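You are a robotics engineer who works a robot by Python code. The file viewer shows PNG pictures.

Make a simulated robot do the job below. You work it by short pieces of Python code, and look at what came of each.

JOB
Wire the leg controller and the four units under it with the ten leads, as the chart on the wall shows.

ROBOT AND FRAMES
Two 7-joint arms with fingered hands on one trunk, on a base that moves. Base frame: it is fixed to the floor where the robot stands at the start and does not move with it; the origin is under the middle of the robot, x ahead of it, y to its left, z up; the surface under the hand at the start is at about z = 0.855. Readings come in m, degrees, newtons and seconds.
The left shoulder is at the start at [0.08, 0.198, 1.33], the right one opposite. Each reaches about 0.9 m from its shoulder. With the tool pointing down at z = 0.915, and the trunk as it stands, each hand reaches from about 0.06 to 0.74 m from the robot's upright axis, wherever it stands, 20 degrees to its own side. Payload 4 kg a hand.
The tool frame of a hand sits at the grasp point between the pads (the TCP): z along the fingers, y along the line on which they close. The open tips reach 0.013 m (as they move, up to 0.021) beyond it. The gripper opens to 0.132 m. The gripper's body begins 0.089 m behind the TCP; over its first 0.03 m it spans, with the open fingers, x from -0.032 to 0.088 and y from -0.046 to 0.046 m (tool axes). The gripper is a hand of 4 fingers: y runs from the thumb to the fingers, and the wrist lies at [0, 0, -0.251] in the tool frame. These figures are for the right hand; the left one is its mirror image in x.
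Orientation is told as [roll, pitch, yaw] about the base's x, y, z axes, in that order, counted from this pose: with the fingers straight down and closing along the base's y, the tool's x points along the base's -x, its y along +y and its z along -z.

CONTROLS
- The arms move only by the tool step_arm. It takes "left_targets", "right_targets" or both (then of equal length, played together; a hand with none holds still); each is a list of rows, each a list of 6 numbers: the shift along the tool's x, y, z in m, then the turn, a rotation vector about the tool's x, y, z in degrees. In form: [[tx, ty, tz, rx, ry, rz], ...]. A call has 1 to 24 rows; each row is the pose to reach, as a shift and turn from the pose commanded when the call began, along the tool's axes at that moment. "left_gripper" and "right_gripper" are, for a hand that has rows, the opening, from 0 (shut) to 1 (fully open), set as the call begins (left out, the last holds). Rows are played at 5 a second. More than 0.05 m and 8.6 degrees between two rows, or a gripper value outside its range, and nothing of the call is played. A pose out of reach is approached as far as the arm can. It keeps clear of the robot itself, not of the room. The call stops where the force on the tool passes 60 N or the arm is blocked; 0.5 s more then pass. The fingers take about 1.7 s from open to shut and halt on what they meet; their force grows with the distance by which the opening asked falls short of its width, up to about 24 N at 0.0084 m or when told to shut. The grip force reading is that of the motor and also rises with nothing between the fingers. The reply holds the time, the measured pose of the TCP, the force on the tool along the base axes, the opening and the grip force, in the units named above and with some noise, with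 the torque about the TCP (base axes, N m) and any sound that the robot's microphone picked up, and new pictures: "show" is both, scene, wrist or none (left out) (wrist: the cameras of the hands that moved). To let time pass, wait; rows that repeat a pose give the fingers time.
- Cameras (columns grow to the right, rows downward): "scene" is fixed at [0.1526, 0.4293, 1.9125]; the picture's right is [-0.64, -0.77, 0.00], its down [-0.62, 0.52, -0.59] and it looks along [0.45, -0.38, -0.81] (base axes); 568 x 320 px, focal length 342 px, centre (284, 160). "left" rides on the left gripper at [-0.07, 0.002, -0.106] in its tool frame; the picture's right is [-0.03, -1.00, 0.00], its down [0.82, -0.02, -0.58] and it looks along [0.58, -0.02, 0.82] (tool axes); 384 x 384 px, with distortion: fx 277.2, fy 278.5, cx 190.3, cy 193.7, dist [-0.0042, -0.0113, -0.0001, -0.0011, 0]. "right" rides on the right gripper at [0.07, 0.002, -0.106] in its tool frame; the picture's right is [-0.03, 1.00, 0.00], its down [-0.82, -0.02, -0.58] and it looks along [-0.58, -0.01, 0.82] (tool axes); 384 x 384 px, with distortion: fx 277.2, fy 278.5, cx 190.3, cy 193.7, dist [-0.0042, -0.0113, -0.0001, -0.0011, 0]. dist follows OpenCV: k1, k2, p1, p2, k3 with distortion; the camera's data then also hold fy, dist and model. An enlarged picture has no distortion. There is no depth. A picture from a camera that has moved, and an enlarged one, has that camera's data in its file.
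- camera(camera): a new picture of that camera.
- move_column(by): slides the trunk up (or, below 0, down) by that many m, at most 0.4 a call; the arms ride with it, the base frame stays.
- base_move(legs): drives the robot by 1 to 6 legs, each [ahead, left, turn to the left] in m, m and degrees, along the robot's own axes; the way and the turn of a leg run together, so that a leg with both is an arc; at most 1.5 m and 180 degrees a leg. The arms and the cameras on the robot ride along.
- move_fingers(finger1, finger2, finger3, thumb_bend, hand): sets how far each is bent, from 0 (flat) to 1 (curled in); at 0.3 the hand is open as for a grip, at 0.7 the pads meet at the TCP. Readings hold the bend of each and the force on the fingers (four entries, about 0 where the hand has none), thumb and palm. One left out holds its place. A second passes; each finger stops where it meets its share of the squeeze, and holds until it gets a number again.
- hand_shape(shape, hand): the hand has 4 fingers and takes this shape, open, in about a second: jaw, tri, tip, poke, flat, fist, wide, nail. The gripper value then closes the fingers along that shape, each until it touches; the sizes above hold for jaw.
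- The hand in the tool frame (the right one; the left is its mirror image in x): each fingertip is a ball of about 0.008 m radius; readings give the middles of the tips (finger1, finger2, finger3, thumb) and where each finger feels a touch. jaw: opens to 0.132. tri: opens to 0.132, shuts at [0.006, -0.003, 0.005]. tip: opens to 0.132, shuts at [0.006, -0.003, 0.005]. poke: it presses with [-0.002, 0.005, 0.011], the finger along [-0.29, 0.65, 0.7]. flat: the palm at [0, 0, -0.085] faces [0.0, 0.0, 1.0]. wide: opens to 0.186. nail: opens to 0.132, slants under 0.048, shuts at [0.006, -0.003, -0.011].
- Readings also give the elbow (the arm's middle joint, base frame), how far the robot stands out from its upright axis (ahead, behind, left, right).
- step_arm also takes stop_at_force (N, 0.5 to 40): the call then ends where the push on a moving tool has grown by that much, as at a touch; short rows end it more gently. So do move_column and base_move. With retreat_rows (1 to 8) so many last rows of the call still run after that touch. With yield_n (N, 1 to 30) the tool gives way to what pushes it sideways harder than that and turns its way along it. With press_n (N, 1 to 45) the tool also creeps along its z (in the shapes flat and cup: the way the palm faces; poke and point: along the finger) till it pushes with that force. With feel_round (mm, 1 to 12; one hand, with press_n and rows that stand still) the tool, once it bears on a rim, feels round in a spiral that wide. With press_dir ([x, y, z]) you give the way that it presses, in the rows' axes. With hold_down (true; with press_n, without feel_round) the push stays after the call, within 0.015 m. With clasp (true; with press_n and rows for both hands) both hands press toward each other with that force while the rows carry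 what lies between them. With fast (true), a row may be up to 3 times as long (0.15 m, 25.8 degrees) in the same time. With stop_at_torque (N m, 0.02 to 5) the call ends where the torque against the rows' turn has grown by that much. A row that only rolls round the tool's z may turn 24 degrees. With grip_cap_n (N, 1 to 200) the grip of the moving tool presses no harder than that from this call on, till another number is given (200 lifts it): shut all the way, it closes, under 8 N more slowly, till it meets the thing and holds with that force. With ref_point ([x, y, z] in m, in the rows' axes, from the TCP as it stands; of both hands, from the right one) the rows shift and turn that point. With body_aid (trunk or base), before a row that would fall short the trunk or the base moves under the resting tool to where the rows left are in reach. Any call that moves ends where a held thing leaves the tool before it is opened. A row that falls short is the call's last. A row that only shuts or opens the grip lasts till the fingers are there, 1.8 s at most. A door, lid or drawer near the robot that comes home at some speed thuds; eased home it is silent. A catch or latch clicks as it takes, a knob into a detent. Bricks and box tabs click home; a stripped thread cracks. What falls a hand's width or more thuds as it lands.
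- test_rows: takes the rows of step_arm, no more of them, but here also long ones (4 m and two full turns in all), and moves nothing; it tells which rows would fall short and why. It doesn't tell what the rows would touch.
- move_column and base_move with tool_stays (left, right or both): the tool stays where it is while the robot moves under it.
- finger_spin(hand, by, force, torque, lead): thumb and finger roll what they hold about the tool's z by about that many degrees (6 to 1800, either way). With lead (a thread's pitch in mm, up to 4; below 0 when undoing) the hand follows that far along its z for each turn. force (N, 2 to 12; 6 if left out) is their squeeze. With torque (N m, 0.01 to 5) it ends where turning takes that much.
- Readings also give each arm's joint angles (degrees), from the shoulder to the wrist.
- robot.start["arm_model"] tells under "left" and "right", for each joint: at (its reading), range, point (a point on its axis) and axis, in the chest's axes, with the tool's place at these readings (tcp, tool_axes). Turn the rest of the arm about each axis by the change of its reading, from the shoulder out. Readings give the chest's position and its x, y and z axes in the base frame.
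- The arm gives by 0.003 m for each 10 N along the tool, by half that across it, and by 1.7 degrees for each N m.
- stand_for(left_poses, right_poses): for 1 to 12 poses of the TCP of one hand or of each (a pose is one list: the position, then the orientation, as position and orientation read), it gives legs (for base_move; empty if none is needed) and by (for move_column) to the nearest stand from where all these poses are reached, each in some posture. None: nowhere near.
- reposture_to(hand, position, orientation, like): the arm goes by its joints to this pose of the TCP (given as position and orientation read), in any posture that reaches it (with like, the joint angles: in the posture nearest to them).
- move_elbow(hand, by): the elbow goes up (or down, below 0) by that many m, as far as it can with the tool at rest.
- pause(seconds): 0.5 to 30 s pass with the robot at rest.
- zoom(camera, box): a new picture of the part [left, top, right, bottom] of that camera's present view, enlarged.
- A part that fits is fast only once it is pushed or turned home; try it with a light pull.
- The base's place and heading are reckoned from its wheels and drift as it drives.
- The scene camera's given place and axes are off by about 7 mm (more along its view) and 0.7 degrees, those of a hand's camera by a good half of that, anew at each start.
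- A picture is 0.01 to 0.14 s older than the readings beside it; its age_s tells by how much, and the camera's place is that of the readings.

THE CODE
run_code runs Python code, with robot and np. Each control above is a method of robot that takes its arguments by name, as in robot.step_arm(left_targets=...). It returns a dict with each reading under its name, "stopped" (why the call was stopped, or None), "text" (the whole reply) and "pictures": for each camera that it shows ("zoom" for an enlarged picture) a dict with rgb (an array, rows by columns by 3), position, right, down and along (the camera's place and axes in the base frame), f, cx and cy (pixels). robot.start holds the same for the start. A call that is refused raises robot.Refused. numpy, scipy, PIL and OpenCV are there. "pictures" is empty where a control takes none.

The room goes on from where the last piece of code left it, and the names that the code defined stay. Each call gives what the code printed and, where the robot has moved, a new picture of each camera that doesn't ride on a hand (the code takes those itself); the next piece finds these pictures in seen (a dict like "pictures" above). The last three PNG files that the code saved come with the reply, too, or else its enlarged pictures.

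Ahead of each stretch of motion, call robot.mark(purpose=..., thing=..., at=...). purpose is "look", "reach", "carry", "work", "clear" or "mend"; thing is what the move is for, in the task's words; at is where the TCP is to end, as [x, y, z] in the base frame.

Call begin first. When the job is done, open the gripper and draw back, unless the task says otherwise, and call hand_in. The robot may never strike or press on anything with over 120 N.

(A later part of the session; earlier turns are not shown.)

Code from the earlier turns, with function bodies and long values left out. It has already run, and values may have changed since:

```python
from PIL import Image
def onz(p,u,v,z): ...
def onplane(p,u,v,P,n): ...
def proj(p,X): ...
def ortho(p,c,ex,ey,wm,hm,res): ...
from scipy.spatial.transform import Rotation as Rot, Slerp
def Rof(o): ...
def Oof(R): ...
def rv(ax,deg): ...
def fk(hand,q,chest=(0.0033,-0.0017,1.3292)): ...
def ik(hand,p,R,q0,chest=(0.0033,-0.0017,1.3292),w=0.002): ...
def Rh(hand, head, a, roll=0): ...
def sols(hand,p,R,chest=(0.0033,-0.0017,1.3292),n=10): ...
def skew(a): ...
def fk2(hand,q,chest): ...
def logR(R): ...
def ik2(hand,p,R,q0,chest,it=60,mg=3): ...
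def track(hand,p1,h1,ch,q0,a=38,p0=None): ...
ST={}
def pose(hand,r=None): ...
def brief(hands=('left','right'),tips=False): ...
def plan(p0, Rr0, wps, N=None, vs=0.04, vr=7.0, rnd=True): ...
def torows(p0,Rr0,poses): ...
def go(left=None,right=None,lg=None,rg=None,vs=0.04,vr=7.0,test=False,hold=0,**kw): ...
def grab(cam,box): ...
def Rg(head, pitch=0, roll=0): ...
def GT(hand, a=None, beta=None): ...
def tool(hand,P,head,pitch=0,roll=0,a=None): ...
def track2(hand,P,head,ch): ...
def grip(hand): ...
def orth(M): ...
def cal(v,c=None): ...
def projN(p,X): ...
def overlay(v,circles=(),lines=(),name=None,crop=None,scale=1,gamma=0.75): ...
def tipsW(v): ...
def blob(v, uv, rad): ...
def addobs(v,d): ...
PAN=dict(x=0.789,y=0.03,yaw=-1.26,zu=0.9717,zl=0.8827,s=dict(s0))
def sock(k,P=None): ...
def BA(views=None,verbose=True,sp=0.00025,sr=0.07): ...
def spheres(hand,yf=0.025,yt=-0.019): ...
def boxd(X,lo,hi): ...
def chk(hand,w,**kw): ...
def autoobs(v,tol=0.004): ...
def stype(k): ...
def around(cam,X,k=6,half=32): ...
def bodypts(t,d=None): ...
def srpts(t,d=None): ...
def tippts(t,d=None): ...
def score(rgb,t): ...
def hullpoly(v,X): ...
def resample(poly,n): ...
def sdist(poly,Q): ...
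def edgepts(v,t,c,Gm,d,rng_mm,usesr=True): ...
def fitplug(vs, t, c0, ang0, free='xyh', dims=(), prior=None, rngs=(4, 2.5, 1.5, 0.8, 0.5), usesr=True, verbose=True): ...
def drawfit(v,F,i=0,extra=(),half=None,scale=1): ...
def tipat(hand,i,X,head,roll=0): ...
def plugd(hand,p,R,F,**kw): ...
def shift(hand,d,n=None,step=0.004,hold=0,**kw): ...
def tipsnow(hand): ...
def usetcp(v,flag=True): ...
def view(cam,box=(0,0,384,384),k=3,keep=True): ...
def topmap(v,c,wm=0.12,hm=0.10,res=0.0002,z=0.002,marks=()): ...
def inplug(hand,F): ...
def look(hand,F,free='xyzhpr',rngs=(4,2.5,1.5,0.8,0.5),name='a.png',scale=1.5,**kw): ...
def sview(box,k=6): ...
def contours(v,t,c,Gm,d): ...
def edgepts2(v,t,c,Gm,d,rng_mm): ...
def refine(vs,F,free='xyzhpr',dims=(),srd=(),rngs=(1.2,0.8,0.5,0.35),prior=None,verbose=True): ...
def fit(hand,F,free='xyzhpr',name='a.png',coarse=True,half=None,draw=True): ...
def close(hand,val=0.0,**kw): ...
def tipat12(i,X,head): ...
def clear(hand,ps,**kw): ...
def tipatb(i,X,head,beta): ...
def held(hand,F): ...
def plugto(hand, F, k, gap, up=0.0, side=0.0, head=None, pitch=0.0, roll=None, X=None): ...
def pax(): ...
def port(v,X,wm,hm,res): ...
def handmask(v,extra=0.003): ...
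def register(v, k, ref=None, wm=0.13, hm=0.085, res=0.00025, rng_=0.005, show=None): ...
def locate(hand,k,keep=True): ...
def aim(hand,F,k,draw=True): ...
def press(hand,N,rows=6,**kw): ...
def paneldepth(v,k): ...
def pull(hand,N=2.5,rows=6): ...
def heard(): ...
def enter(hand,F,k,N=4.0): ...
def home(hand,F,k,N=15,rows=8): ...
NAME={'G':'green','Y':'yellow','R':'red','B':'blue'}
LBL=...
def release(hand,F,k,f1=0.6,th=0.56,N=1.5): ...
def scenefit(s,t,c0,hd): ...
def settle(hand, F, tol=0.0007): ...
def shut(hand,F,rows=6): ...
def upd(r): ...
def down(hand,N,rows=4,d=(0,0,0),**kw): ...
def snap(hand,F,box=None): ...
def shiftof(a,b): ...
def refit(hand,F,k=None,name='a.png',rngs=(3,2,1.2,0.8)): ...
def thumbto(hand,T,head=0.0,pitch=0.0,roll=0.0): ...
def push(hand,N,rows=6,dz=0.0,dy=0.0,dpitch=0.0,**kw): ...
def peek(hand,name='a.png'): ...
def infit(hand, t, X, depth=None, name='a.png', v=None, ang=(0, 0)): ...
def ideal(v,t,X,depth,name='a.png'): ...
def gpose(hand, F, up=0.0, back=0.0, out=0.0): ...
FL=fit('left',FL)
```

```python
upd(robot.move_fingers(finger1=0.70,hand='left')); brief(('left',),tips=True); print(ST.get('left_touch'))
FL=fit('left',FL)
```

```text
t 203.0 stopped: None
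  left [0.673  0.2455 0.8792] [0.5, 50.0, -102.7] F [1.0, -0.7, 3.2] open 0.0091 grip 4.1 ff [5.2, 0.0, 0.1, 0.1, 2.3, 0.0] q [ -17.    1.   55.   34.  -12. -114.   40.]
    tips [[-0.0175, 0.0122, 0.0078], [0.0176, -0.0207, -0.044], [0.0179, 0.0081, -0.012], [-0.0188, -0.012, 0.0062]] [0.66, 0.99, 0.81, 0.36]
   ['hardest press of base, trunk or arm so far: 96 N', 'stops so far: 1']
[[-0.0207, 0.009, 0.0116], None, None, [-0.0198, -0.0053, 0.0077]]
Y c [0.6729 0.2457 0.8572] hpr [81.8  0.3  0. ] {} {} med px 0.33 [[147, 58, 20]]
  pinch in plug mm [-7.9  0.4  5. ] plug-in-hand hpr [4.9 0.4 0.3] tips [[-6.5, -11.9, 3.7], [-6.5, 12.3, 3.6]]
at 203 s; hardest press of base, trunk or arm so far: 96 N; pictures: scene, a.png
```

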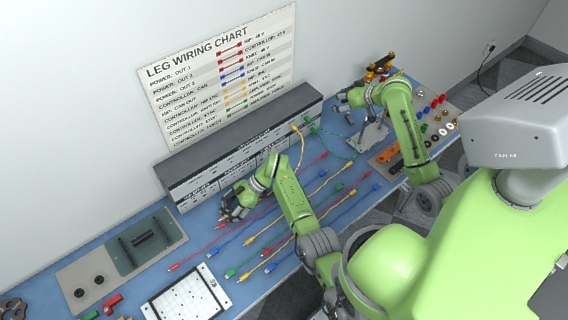

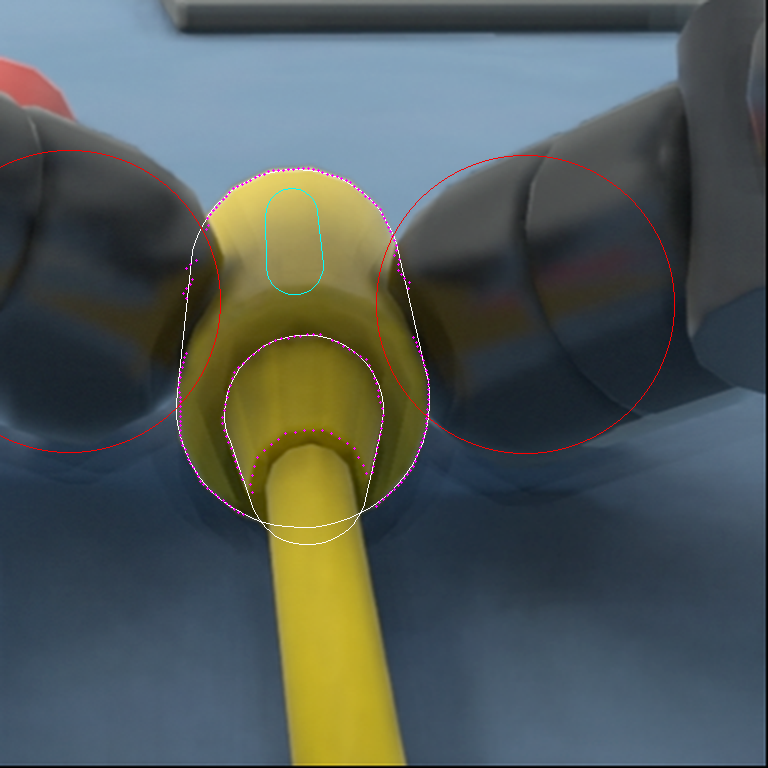

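```python
robot.mark(purpose='carry',thing='yellow plug to AMPLIFIER SYNC',at=plugto('left',FL,'a_sync',0.045)[0].tolist())
shift('left',[0.002,-0.004,0.012],n=2); brief(('left',),tips=True); print(ST.get('left_touch'))
FL=fit('left',held('left',FL),coarse=False)
S2=sview((200,60,400,260),k=4)
Image.fromarray(topmap(S2,(0.62,-0.05),wm=0.70,hm=0.40,res=0.0005,z=0.0065)).save('b.png')
```

```text
t 203.8 stopped: None
  left [0.6743 0.2403 0.8886] [0.2, 50.0, -103.1] F [0.4, 0.3, 0.4] open 0.0091 grip 2.5 ff [2.4, 0.0, 0.0, 0.0, 2.4, 0.1] q [ -18.    2.   56.   34.  -12. -116.   40.]
    tips [[-0.0175, 0.0122, 0.0078], [0.0176, -0.0207, -0.044], [0.0179, 0.0081, -0.012], [-0.0188, -0.012, 0.0062]] [0.66, 0.99, 0.81, 0.36]
   ["left joints allow a turn about the tool's z of: [210.0, -130.0]", 'hardest press of base, trunk or arm so far: 96 N', 'stops so far: 1']
[[-0.0195, 0.0057, 0.0091], None, None, [-0.0193, -0.0054, 0.0081]]
Y c [0.6742 0.2416 0.8661] hpr [81.4  1.2  0.2] {} {} med px 0.36 [[147, 58, 20]]
  pinch in plug mm [-8.9  0.3  5.7] plug-in-hand hpr [4.6 1.3 0.3] tips [[-7.4, -12.1, 4.3], [-7.6, 12.2, 4.2]]
at 204 s; hardest press of base, trunk or arm so far: 96 N; pictures: scene, a.png, b.png
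```

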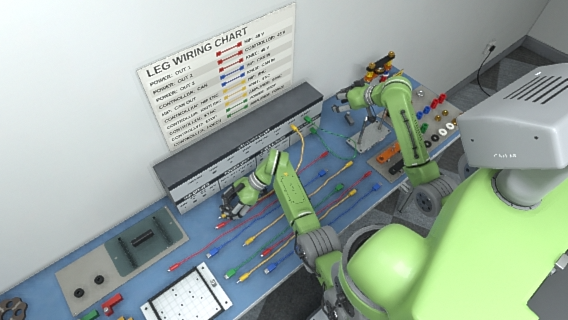

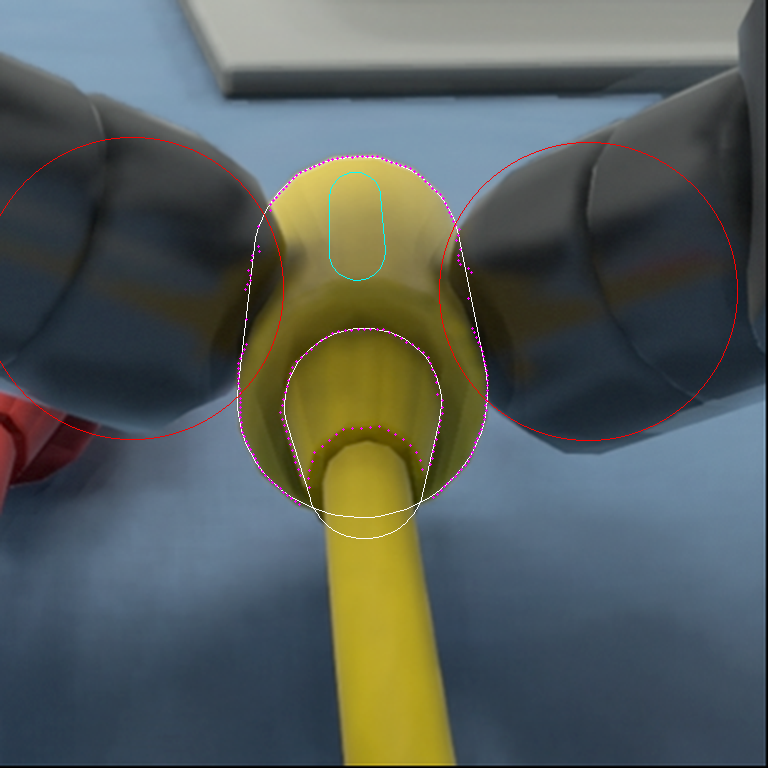

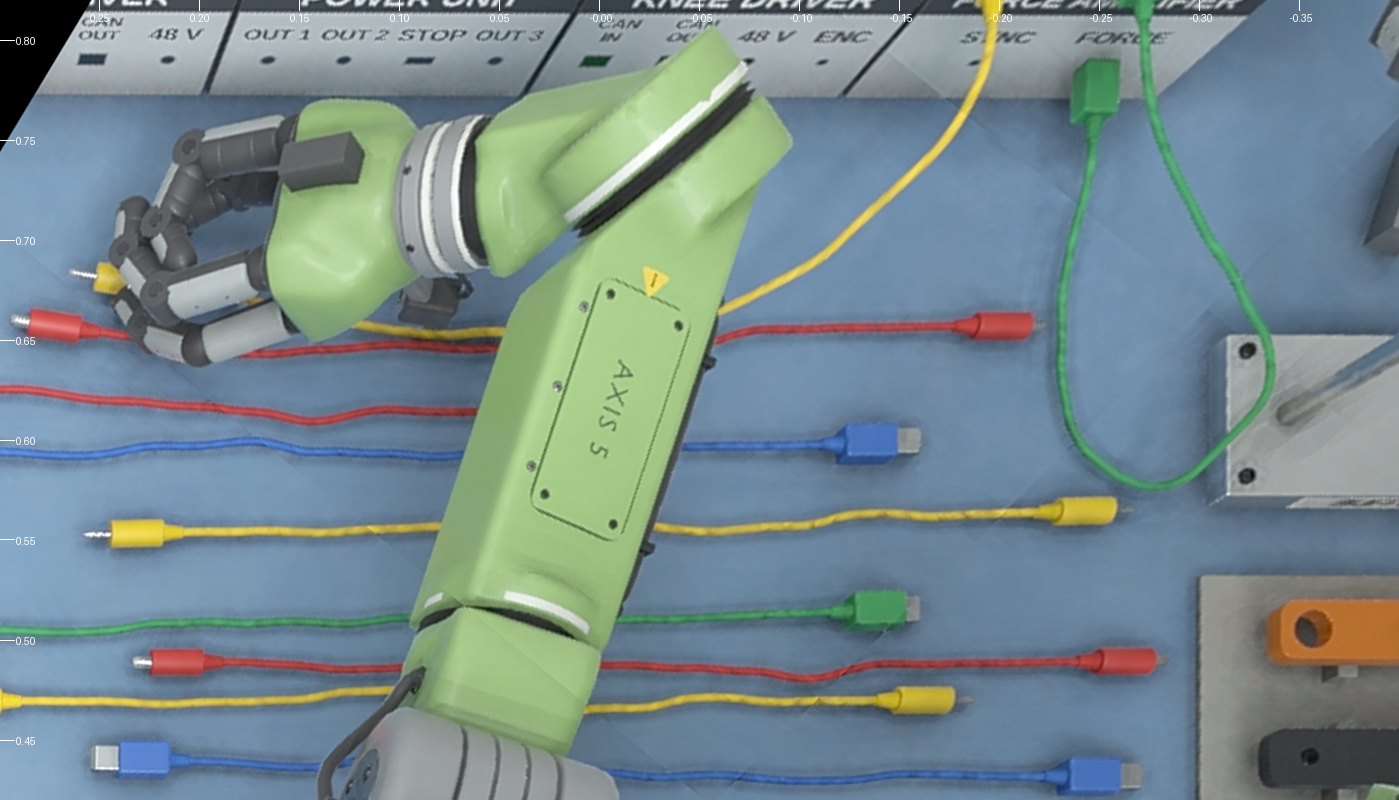

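```python
upd(robot.move_fingers(finger1=0.70,hand='left')); brief(('left',),tips=True); print(ST.get('left_touch'))
FL=fit('left',held('left',FL),coarse=False)
```

```text
t 204.7 stopped: None
  left [0.6743 0.2405 0.8885] [0.2, 50.0, -103.0] F [-0.9, -0.5, -0.7] open 0.0084 grip 4.1 ff [4.2, 0.1, 0.0, 0.1, 4.5, 0.0] q [ -18.    2.   56.   34.  -12. -116.   40.]
    tips [[-0.0179, 0.0092, 0.006], [0.0176, -0.0207, -0.044], [0.0179, 0.0081, -0.012], [-0.0185, -0.0149, 0.0072]] [0.69, 0.99, 0.81, 0.35]
   ['hardest press of base, trunk or arm so far: 96 N', 'stops so far: 1']
[[-0.019, 0.0037, 0.0075], None, None, [-0.0202, -0.0084, 0.0073]]
Y c [0.6766 0.2551 0.8631] hpr [80.1  1.7  0.2] {} {} med px 0.51 [[80, 28, 9]]
  pinch in plug mm [-22.3   0.2   9. ] plug-in-hand hpr [3.3 1.7 0.3] tips [[-22.0, -9.0, 8.5], [-20.1, 15.0, 7.1]]
at 205 s; hardest press of base, trunk or arm so far: 96 N; pictures: scene, a.png
```

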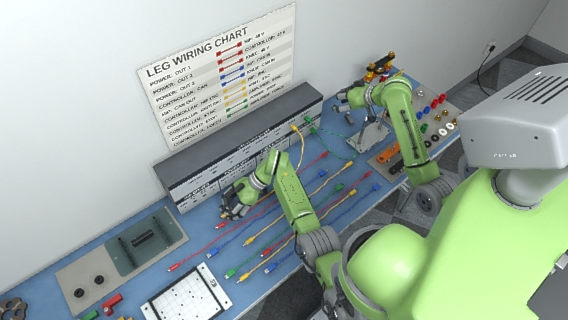

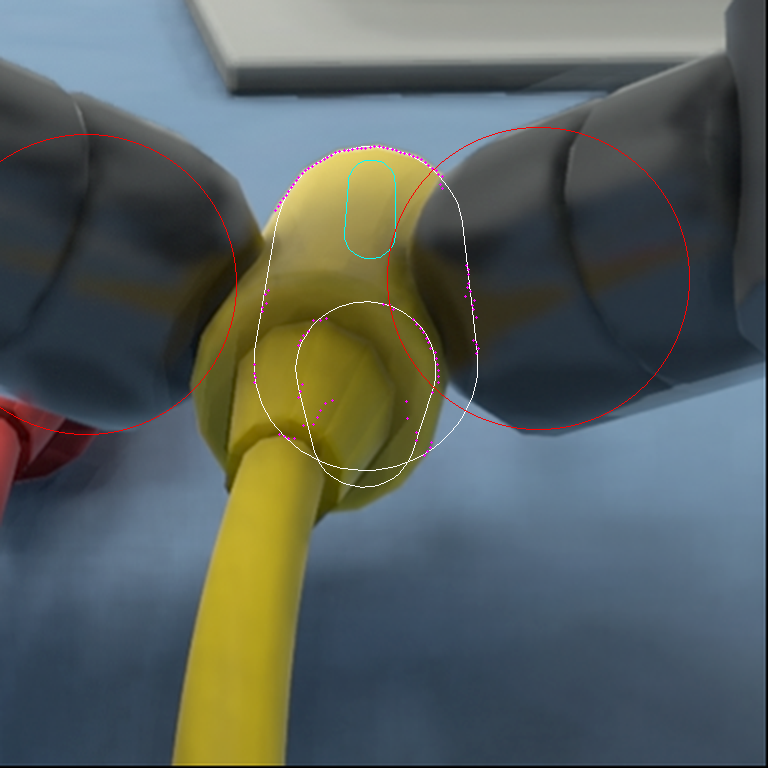

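```python
def fith(hand,t,hp=(0,0),ax=-0.0075,name='a.png'):
    # fit a plug that is held in the pinch, starting from the fingertips
    P,hd,pt,rl=grip(hand); T=tipsnow(hand)[[0,3]].mean(0); best=None
    v=around(hand,T,k=4,half=48)
    for dh in(0,-6,6):
        ang=np.array([hd+hp[0]+dh,pt+hp[1],rl]); c=T-Rg(*ang)@[ax,0,0.0042]
        F=fitplug([v],t,c,ang,free='xyzh',rngs=(3,2,1.2),verbose=False,prior=lambda y,dd:0.5*np.array([(y[:3]-c*1000)@v['along']]))
        F=refine([v],F,rngs=(1.5,1.0,0.7,0.5,0.35),verbose=False); sc=sum(F['n'][0])/(0.3+F['rms'])
        if best is None or sc>best[0]: best=(sc,F)
        if sum(F['n'][0])>200 and F['rms']<0.5: break
    F=best[1]; F['v']=v; Gh=Rg(hd,pt,rl); F['rel']=(Gh.T@(F['c']-P),Gh.T@F['G'])
    print(t,F['c'],'n',F['n'],'px %.2f'%F['rms'],'plug-in-hand hpr',(Rot.from_matrix(F['rel'][1]).as_euler('ZYX',degrees=True)*[1,-1,1]).round(1),'tips',inplug(hand,F).tolist())
    if name: Image.fromarray(drawfit(v,F,0,extra=[(q,0.008,'red') for q in tipsW(v)[[0,3]]],scale=2)).save(name)
    return F
FL=fith('left','Y',hp=(-5,2))
```

```text
Y [0.6731 0.2414 0.8664] n [[140, 60, 21]] px 0.40 plug-in-hand hpr [-3.1  1.7 -0. ] tips [[-6.8, -11.0, 4.7], [-7.6, 13.1, 3.5]]
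at 205 s; hardest press of base, trunk or arm so far: 96 N; pictures: a.png
```

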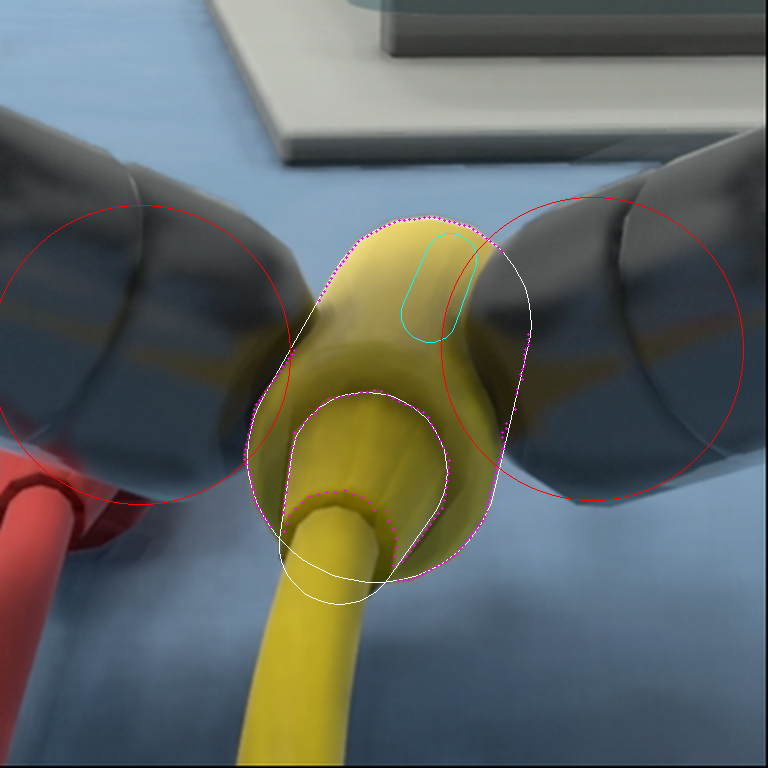

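```python
k='a_sync'
w=[tool('left',(0.685,0.20,0.90),62),tool('left',(0.70,0.10,0.93),25),tool('left',(0.705,0.01,0.915),5),tool('left',(0.70,-0.06,0.89),2)]
chk('left',w+[plugto('left',FL,k,0.045,up=-0.003)]); go(left=w+[plugto('left',FL,k,0.045,up=-0.003)],test=True)
go(left=w,vs=0.03,vr=6); brief(('left',),tips=True)
FL=fith('left','Y',hp=(-3,3))
S2=sview((200,60,400,260),k=4)
Image.fromarray(topmap(S2,(0.62,-0.05),wm=0.70,hm=0.40,res=0.0005,z=0.0065)).save('b.png')
overlay(view('left',k=2,keep=False),name='c.png')
```

```text
left clearance mm {'table': (16.6, 'f1_0')}
16 rows: every row is in reach
left fingertips at the last pose, as now bent (base frame): [[0.694, -0.185, 0.884], [0.679, -0.155, 0.944], [0.705, -0.182, 0.923], [0.693, -0.161, 0.882]]
t 208.5 stopped: None
  left [ 0.706  -0.0595  0.9085] [-0.3, 50.0, -178.0] F [0.5, -0.5, -0.1] open 0.0081 grip 4.5 ff [4.0, 0.1, 0.1, 0.1, 4.4, 0.0] q [-38. -11.  60.  49. -14. -72. -23.]
    tips [[-0.0188, 0.0084, 0.0061], [0.0176, -0.0207, -0.044], [0.0179, 0.0081, -0.012], [-0.0185, -0.0149, 0.0072]] [0.69, 0.99, 0.81, 0.35]
   ["left joints allow a turn about the tool's z of: [150.0, -190.0]", 'hardest press of base, trunk or arm so far: 96 N', 'stops so far: 1']
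Y [ 0.707  -0.0576  0.886 ] n [[124, 52, 17]] px 0.46 plug-in-hand hpr [-4.5  3.5  0. ] tips [[-7.4, -10.8, 4.6], [-8.2, 12.5, 4.2]]
at 209 s; hardest press of base, trunk or arm so far: 96 N; pictures: scene, a.png, b.png, c.png
```

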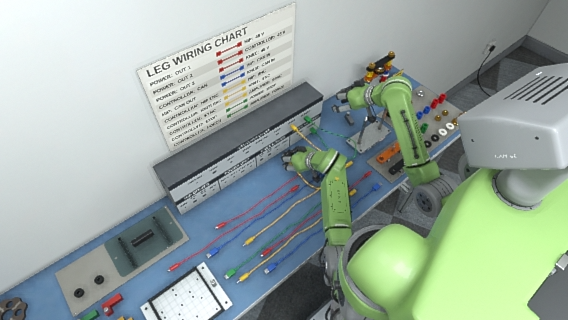

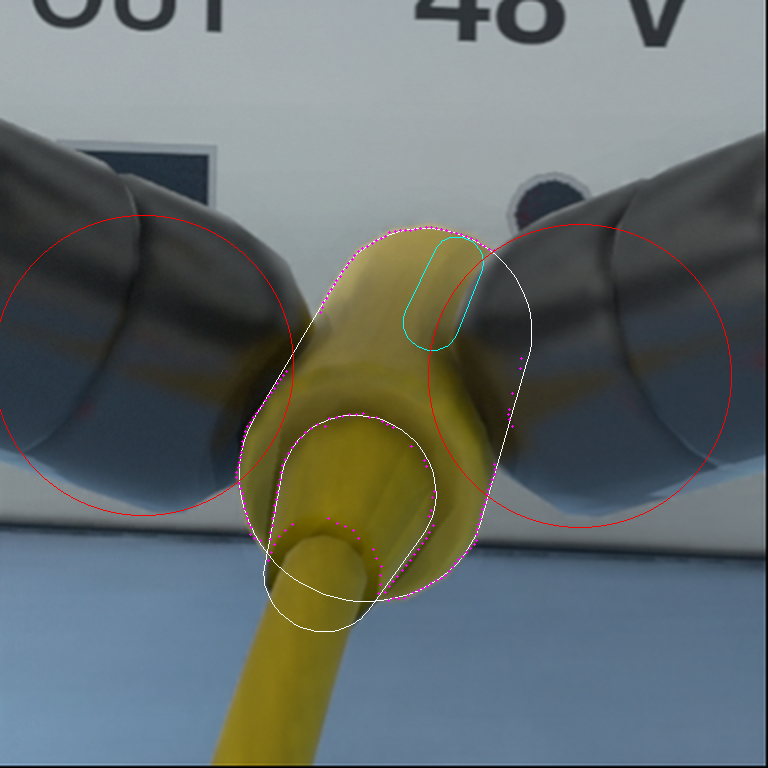

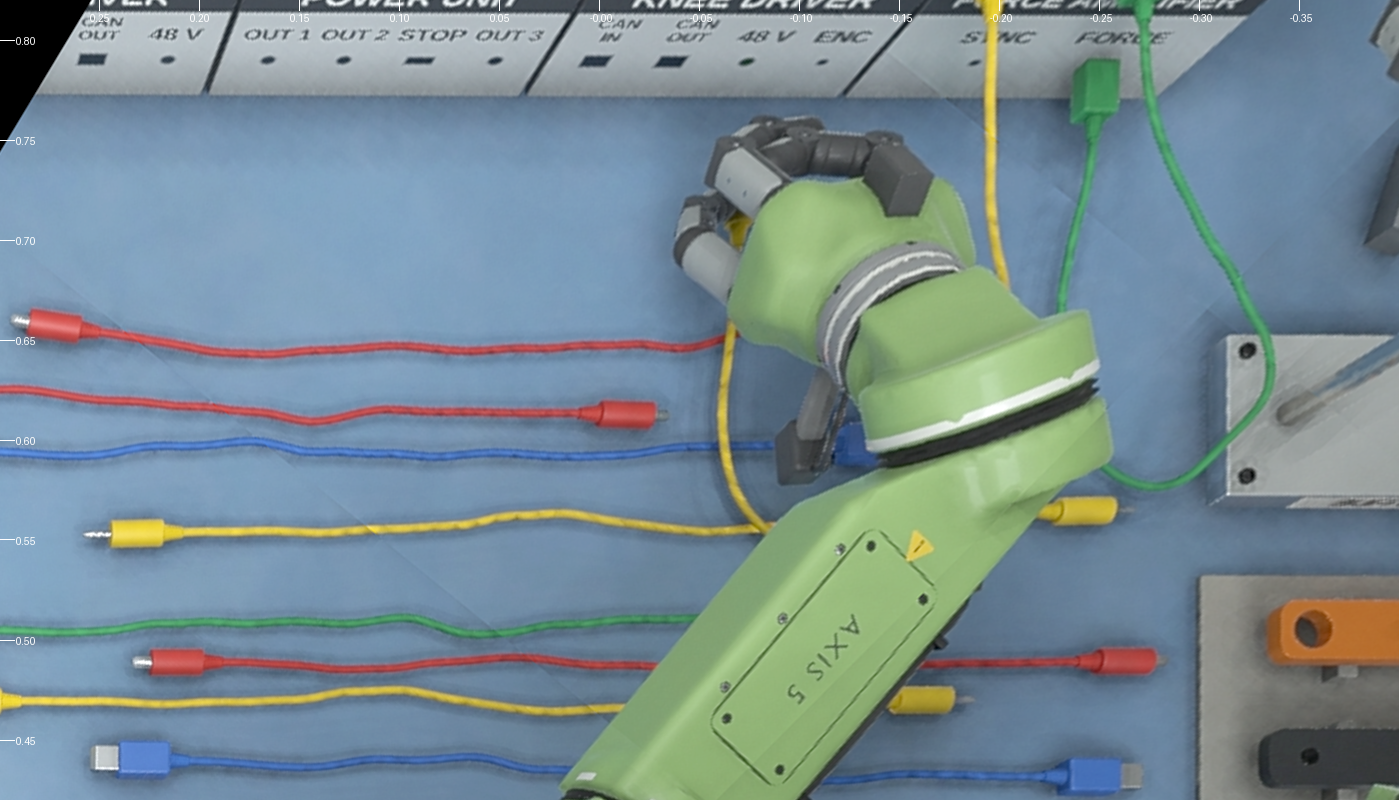

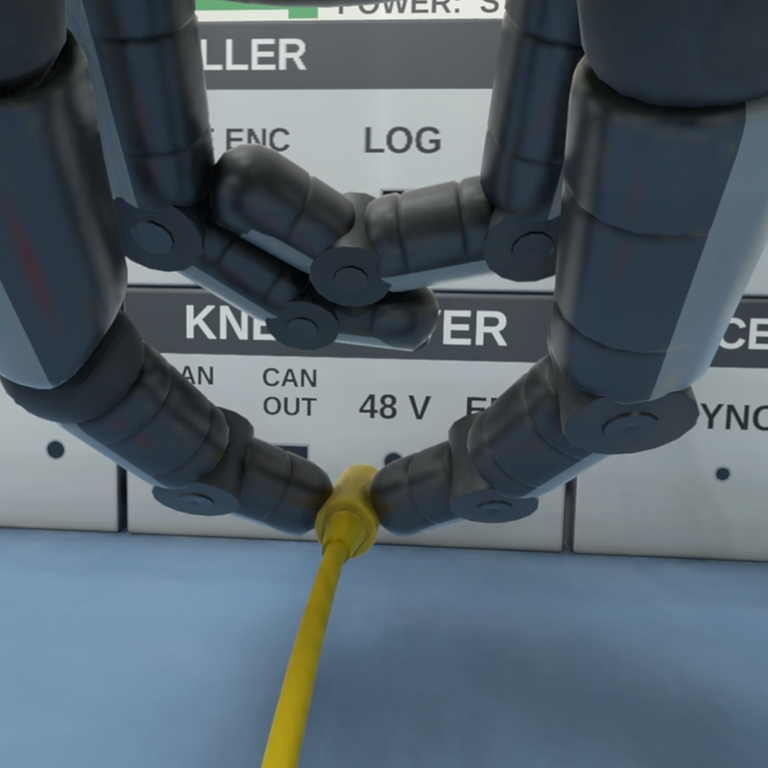

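```python
w=[tool('left',(0.694,-0.085,0.903),3),tool('left',(0.694,-0.16,0.903),4),plugto('left',FL,k,0.045,up=-0.003)]
go(left=w,vs=0.02,vr=6,hold=1); brief(('left',),tips=True)
FL=fith('left','Y',hp=(-4,4),name=None)
FL=aim('left',FL,k)
S2=sview((200,60,400,260),k=4)
Image.fromarray(topmap(S2,(0.62,-0.05),wm=0.70,hm=0.40,res=0.0005,z=0.0065)).save('b.png')
```

```text
t 210.7 stopped: None
  left [ 0.7025 -0.1748  0.9003] [0.2, 46.5, -175.8] F [0.3, -0.2, -1.0] open 0.008 grip 4.9 ff [4.1, 0.0, 0.0, 0.0, 4.3, 0.0] q [-48.  14.  47.  32. -17. -78.  -8.]
    tips [[-0.0188, 0.0084, 0.0061], [0.0176, -0.0207, -0.044], [0.0179, 0.0081, -0.012], [-0.0185, -0.0149, 0.0072]] [0.69, 0.99, 0.81, 0.35]
   ["left joints allow a turn about the tool's z of: [170.0, -180.0]", 'hardest press of base, trunk or arm so far: 96 N', 'stops so far: 1']
Y [ 0.7022 -0.173   0.8776] n [[123, 49, 14]] px 0.42 plug-in-hand hpr [-4.3  4.3  0.3] tips [[-7.5, -10.9, 5.0], [-8.3, 12.4, 4.4]]
Y c [ 0.7024 -0.1729  0.8775] hpr [-0.3  1.1 -0.1] {} {} med px 0.40 [[122, 47, 13]]
  pinch in plug mm [-8.5 -2.6  6.4] plug-in-hand hpr [-4.3  4.6  0.3] tips [[-7.7, -10.9, 5.1], [-8.5, 12.4, 4.6]]
  a_sync offset [ 1.4  -0.71] seen {}
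  tip rel. socket (in, left, up) mm [-44.76   1.49  -3.12] plug hpr [-0.   1.1 -0.1]
at 211 s; hardest press of base, trunk or arm so far: 96 N; pictures: scene, a.png, b.png
```

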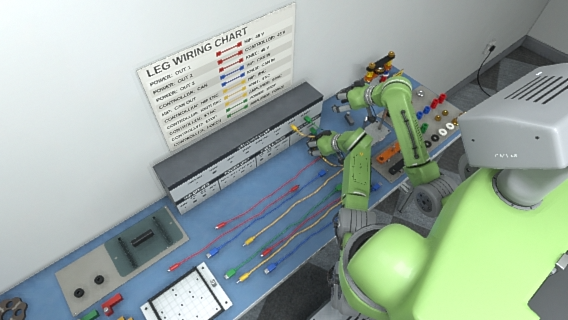

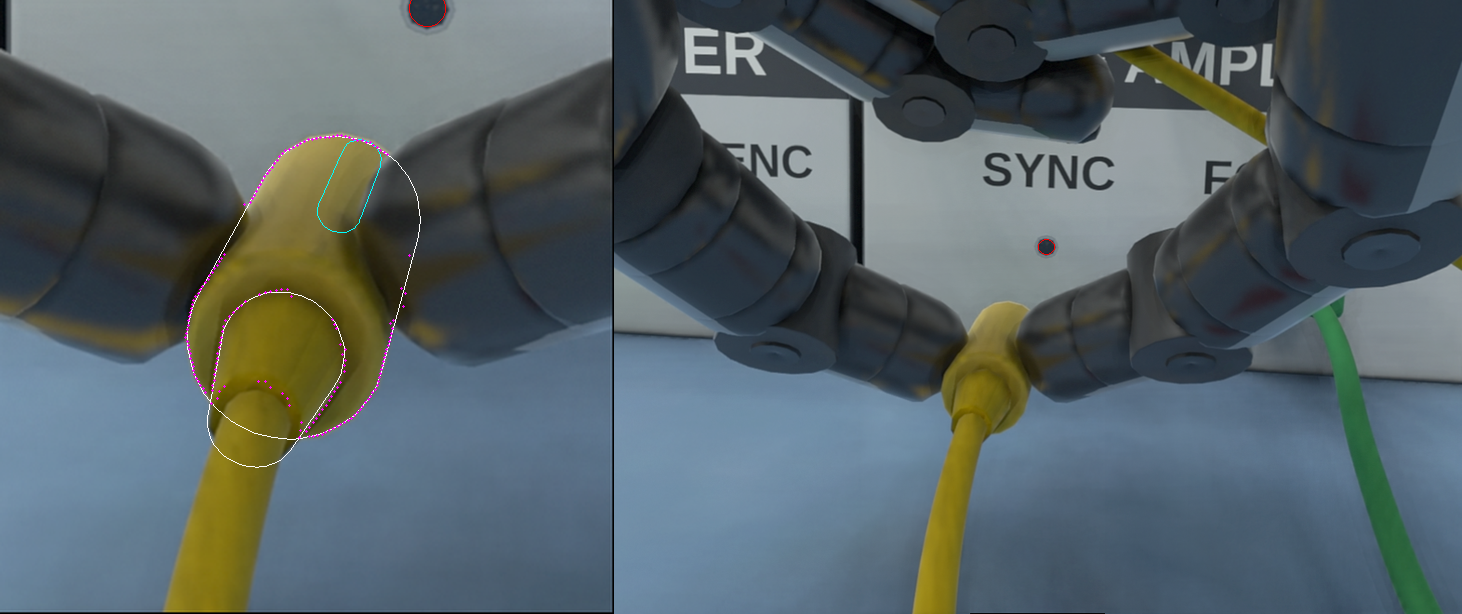

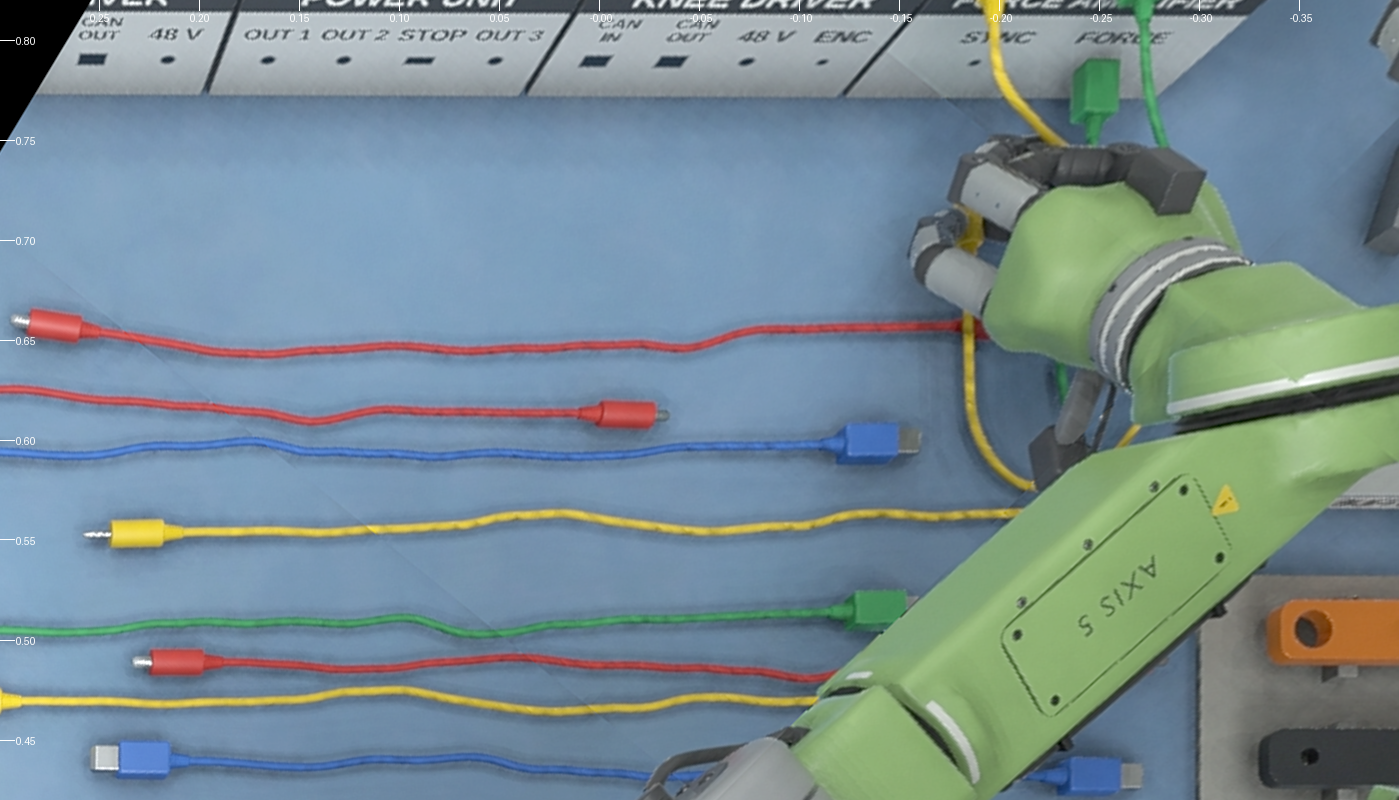

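```python
go(left=[plugto('left',FL,k,0.02,X=FL['X'],pitch=0.5),plugto('left',FL,k,0.004,X=FL['X'],pitch=0.5)],vs=0.015,hold=2); brief(('left',),tips=True)
FL=aim('left',FL,k)
print('tips to panel mm',((PAN['x']-tipsnow('left')[:,0])*1000).round(1))
```

```text
t 212.1 stopped: None
  left [ 0.7435 -0.1776  0.9031] [-0.5, 46.2, -176.4] F [-2.8, -1.3, -0.4] open 0.008 grip 4.5 ff [4.1, 0.1, 0.0, 0.0, 4.3, 0.0] q [-45.  25.  39.  26. -18. -73. -11.]
    tips [[-0.0188, 0.0084, 0.0061], [0.0176, -0.0207, -0.044], [0.0179, 0.0081, -0.012], [-0.0185, -0.0149, 0.0072]] [0.69, 0.99, 0.81, 0.35]
   ["left joints allow a turn about the tool's z of: [160.0, -180.0]", 'hardest press of base, trunk or arm so far: 96 N', 'stops so far: 1']
Y c [ 0.7426 -0.1757  0.8807] hpr [-0.   0.6  0.3] {} {} med px 0.43 [[125, 48, 15]]
  pinch in plug mm [-7.8 -2.4  6. ] plug-in-hand hpr [-4.   4.4  0.2] tips [[-7.0, -10.7, 4.7], [-7.7, 12.6, 4.1]]
  a_sync offset [ 1.96 -0.25] matched to earlier view 0.80 | scene [2.33 0.26] 0.80 {}
  tip rel. socket (in, left, up) mm [-4.6  -0.46  0.32] plug hpr [0.2 0.6 0.3]
tips to panel mm [39.5 52.4 27.2 40.1]
at 212 s; hardest press of base, trunk or arm so far: 96 N; pictures: scene, a.png
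```

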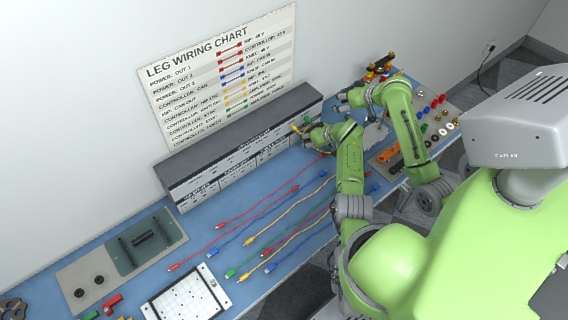

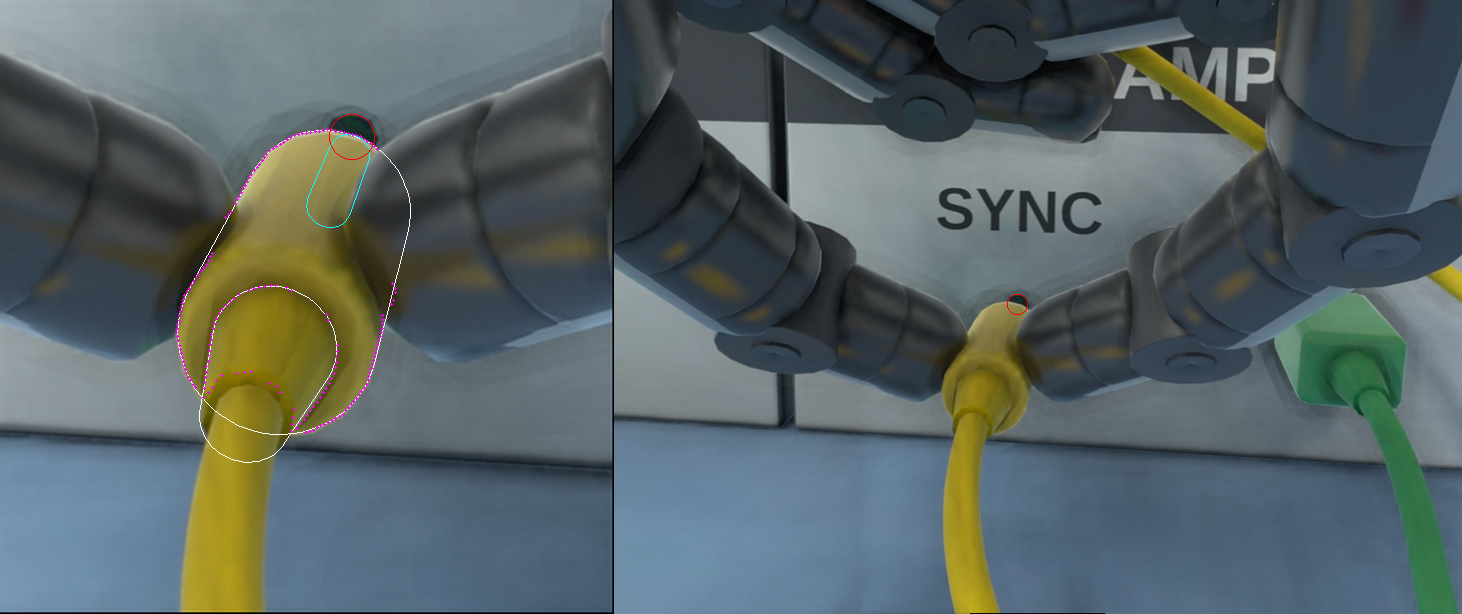

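```python
s=sview((280,105,340,150),k=6); overlay(s,name='b.png',scale=2)
overlay(view('right',k=2,keep=False),name='c.png'); print(ST['left_contact_force'],ST['left_ft_torque'],ST['left_finger forces'],ST.get('left_touch'))
```

```text
[-2.8, -1.3, -0.4] [0.03, -0.17, 0.0] [4.1, 0.1, 0.0, 0.0, 4.3, 0.0] [[-0.0194, 0.0042, 0.0084], None, None, [-0.0199, -0.0077, 0.0081]]
at 212 s; hardest press of base, trunk or arm so far: 96 N; pictures: b.png, c.png
```

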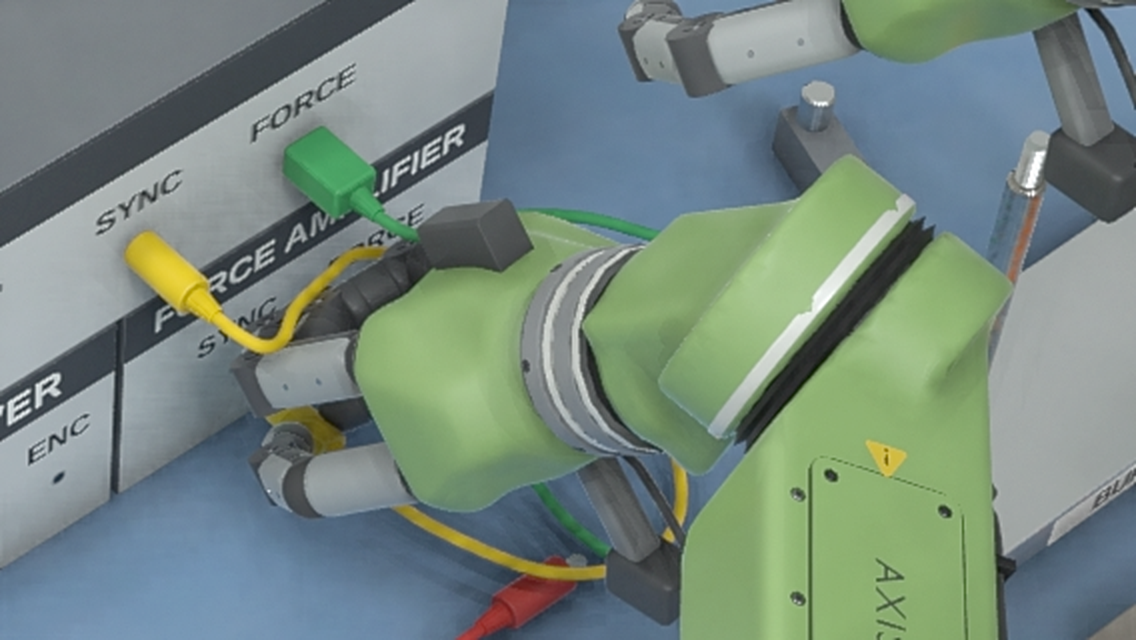

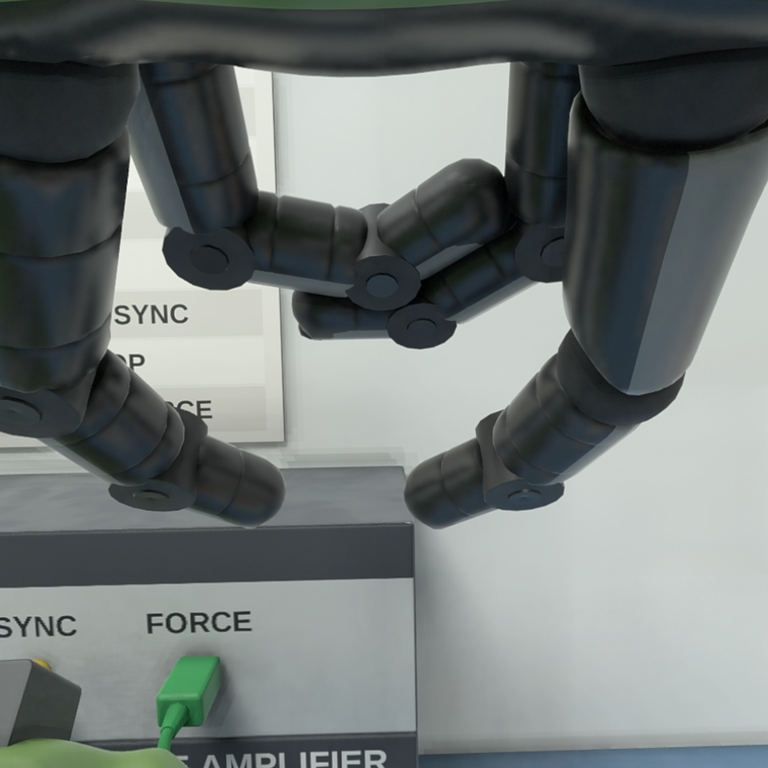

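```python
def enter(hand,F,k,N=4.0,depth=0.0058):
    p,R=pose(hand); Gn=Rg(PAN['yaw']); e=F['e']; tot=-e[0]+depth
    n=max(2,int(np.ceil(tot/0.0025))); xs=np.linspace(0.001,tot,n); rows=[np.r_[R.T@Gn@[x,-e[1],-e[2]],0,0,0].tolist() for x in xs]
    robot.mark(purpose='work',thing=NAME[F['t']]+' plug into '+LBL[k],at=(p+Gn@[tot,-e[1],-e[2]]).tolist())
    upd(robot.step_arm(**{hand+'_targets':rows},stop_at_force=N)); print('enter: moved',((pose(hand)[0]-p)*1000).round(1),'F',ST[hand+'_contact_force'],'ff',ST[hand+'_finger forces'],heard(),(ST['stopped'] or '')[:18],'of',len(rows))
    return aim(hand,F,k)
FL=enter('left',FL,k,N=4.5)
```

```text
enter: moved [10.2  1.  -0.3] F [-3.3, -1.0, -0.3] ff [4.1, 0.0, 0.1, 0.1, 4.3, 0.0] []  of 5
Y c [ 0.7527 -0.1747  0.8805] hpr [-0.3  1.8  0.5] {} {} med px 0.34 [[126, 42, 14]]
  pinch in plug mm [-7.7 -2.4  6.1] plug-in-hand hpr [-4.4  5.7  0.3] tips [[-6.9, -10.7, 4.7], [-7.6, 12.6, 4.2]]
  a_sync offset [ 2.03 -1.45] matched to earlier view 0.68 | scene [ 2.45 -0.82] 0.66 {}
  tip rel. socket (in, left, up) mm [ 5.52  0.55 -0.49] plug hpr [-0.1  1.8  0.5]
at 214 s; hardest press of base, trunk or arm so far: 96 N; pictures: scene, a.png
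```

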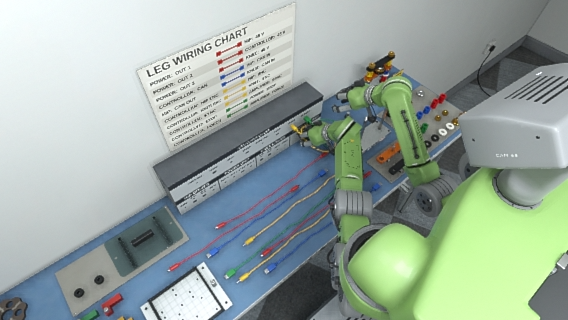

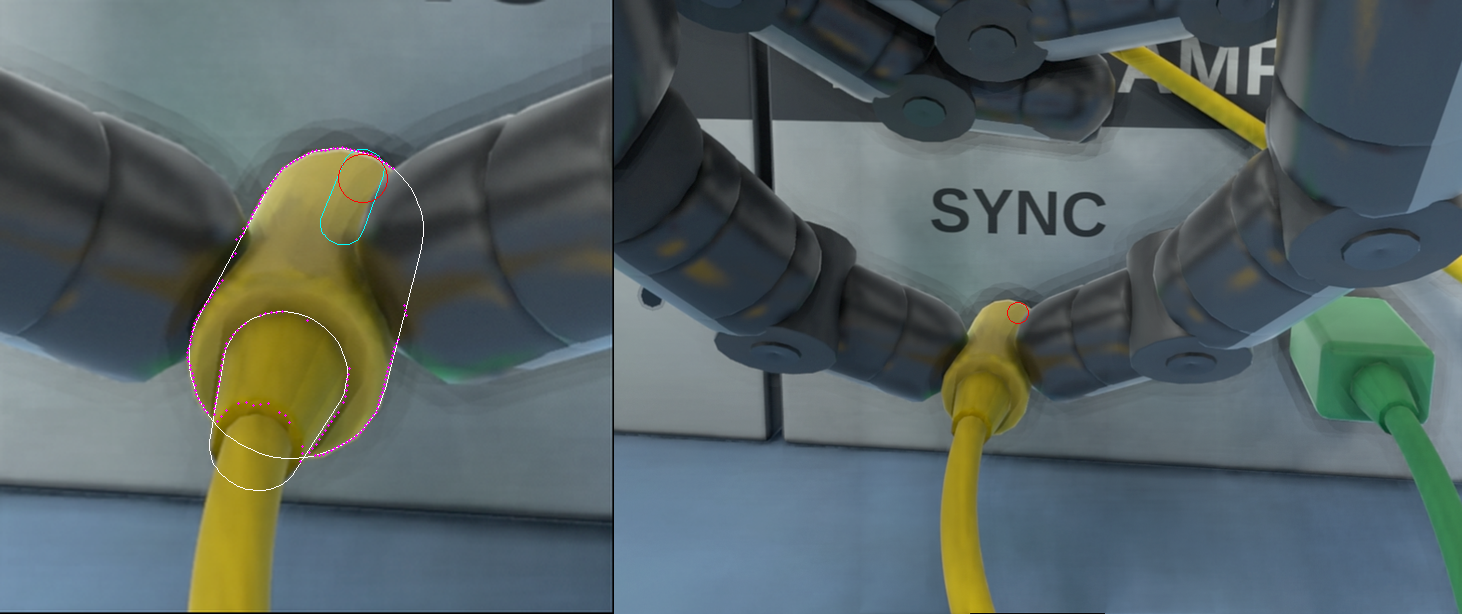

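```python
robot.mark(purpose='reach',thing='right hand shaped for the red plug',at=list(ST['right_position']))
upd(robot.move_fingers(finger1=0.63,thumb_bend=0.67,hand='right')); brief(tips=True)
overlay(view('right',k=2,keep=False),name='c.png')
```

```text
t 215.7 stopped: None
  left [ 0.7541 -0.1762  0.9026] [-1.0, 45.8, -176.5] F [-3.3, -2.0, -0.3] open 0.0078 grip 5.0 ff [4.3, 0.1, 0.0, 0.0, 4.1, 0.0] q [-44.  28.  37.  24. -18. -72. -11.]
    tips [[-0.0188, 0.0084, 0.0061], [0.0176, -0.0207, -0.044], [0.0179, 0.0081, -0.012], [-0.0185, -0.0149, 0.0072]] [0.69, 0.99, 0.81, 0.35]
  right [ 0.6888 -0.268   1.0883] [-0.1, -49.9, -0.3] F [0.3, 0.8, 0.2] open 0.0113 grip 0.0 ff [0.0, 0.0, 0.0, 0.1, 0.0, 0.0] q [ 12. -30.  80.  81.  39. -97. -70.]
    tips [[0.018, 0.0203, 0.0044], [-0.0184, -0.019, -0.0457], [-0.0173, 0.0104, -0.0165], [0.0196, -0.0047, -0.0027]] [0.63, 1.0, 0.84, 0.68]
   ['hardest press of base, trunk or arm so far: 96 N', 'stops so far: 1']
at 216 s; hardest press of base, trunk or arm so far: 96 N; pictures: scene, c.png
```

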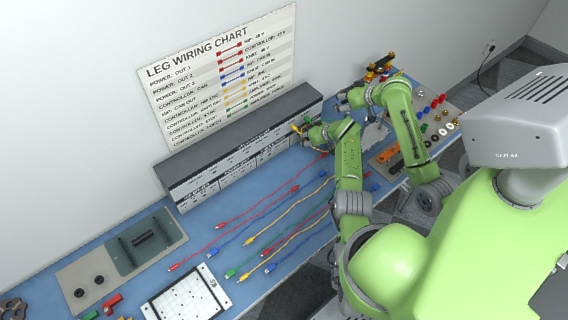

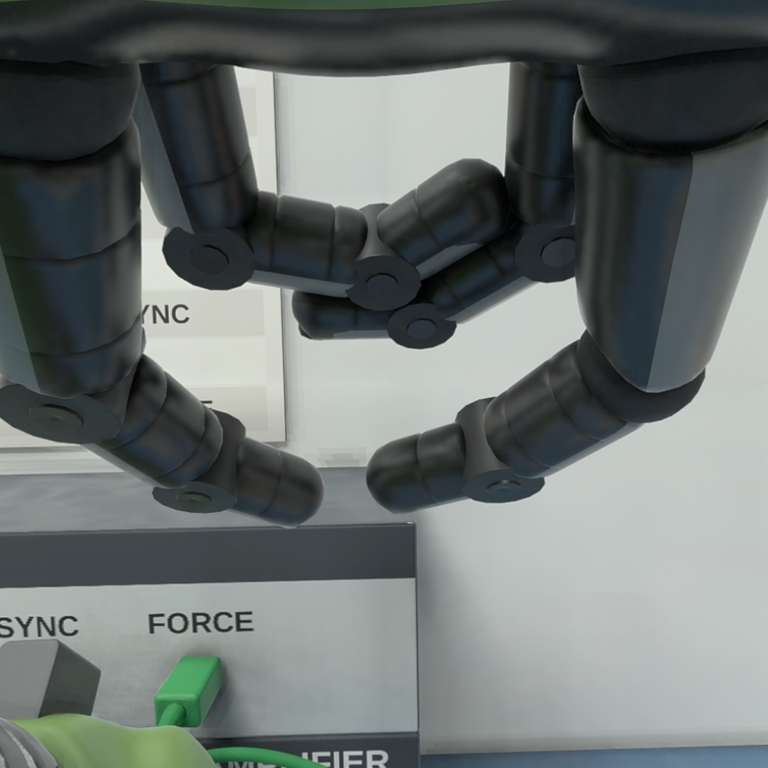

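```python
robot.mark(purpose='work',thing='yellow plug in AMPLIFIER SYNC, fingers behind its shoulder',at=(pose('left')[0]+[-0.008,-0.005,-0.008]).tolist())
upd(robot.move_fingers(finger1=0.665,thumb_bend=0.54,hand='left')); brief(('left',),tips=True); print(ST.get('left_touch'))
X,_=locate('left',k)
FL=infit('left','Y',X,0.0055,ang=(0,3))
```

```text
t 216.6 stopped: None
  left [ 0.7533 -0.1759  0.9029] [-1.0, 45.8, -176.5] F [-3.0, -1.4, -0.6] open 0.0255 grip 0.1 ff [0.0, 0.1, 0.0, 0.0, 0.0, 0.0] q [-44.  28.  37.  24. -18. -72. -11.]
    tips [[-0.0176, 0.0146, 0.0056], [0.0176, -0.0207, -0.044], [0.0179, 0.0081, -0.012], [-0.0185, -0.0251, 0.007]] [0.65, 0.99, 0.81, 0.36]
   ['hardest press of base, trunk or arm so far: 96 N', 'stops so far: 1']
None
  a_sync offset [ 1.28 -1.3 ] seen {}
Y c [ 0.7991 -0.1611  0.8677] hpr [-65.7   0.2   0. ] {} {} med px 0.23 [[18, 0, 0]]
  tip rel [ 36.04 -10.98 -13.97] tips [[5.4, -60.5, 18.5], [-31.7, -46.5, 17.5]]
at 217 s; hardest press of base, trunk or arm so far: 96 N; pictures: scene, a.png
```

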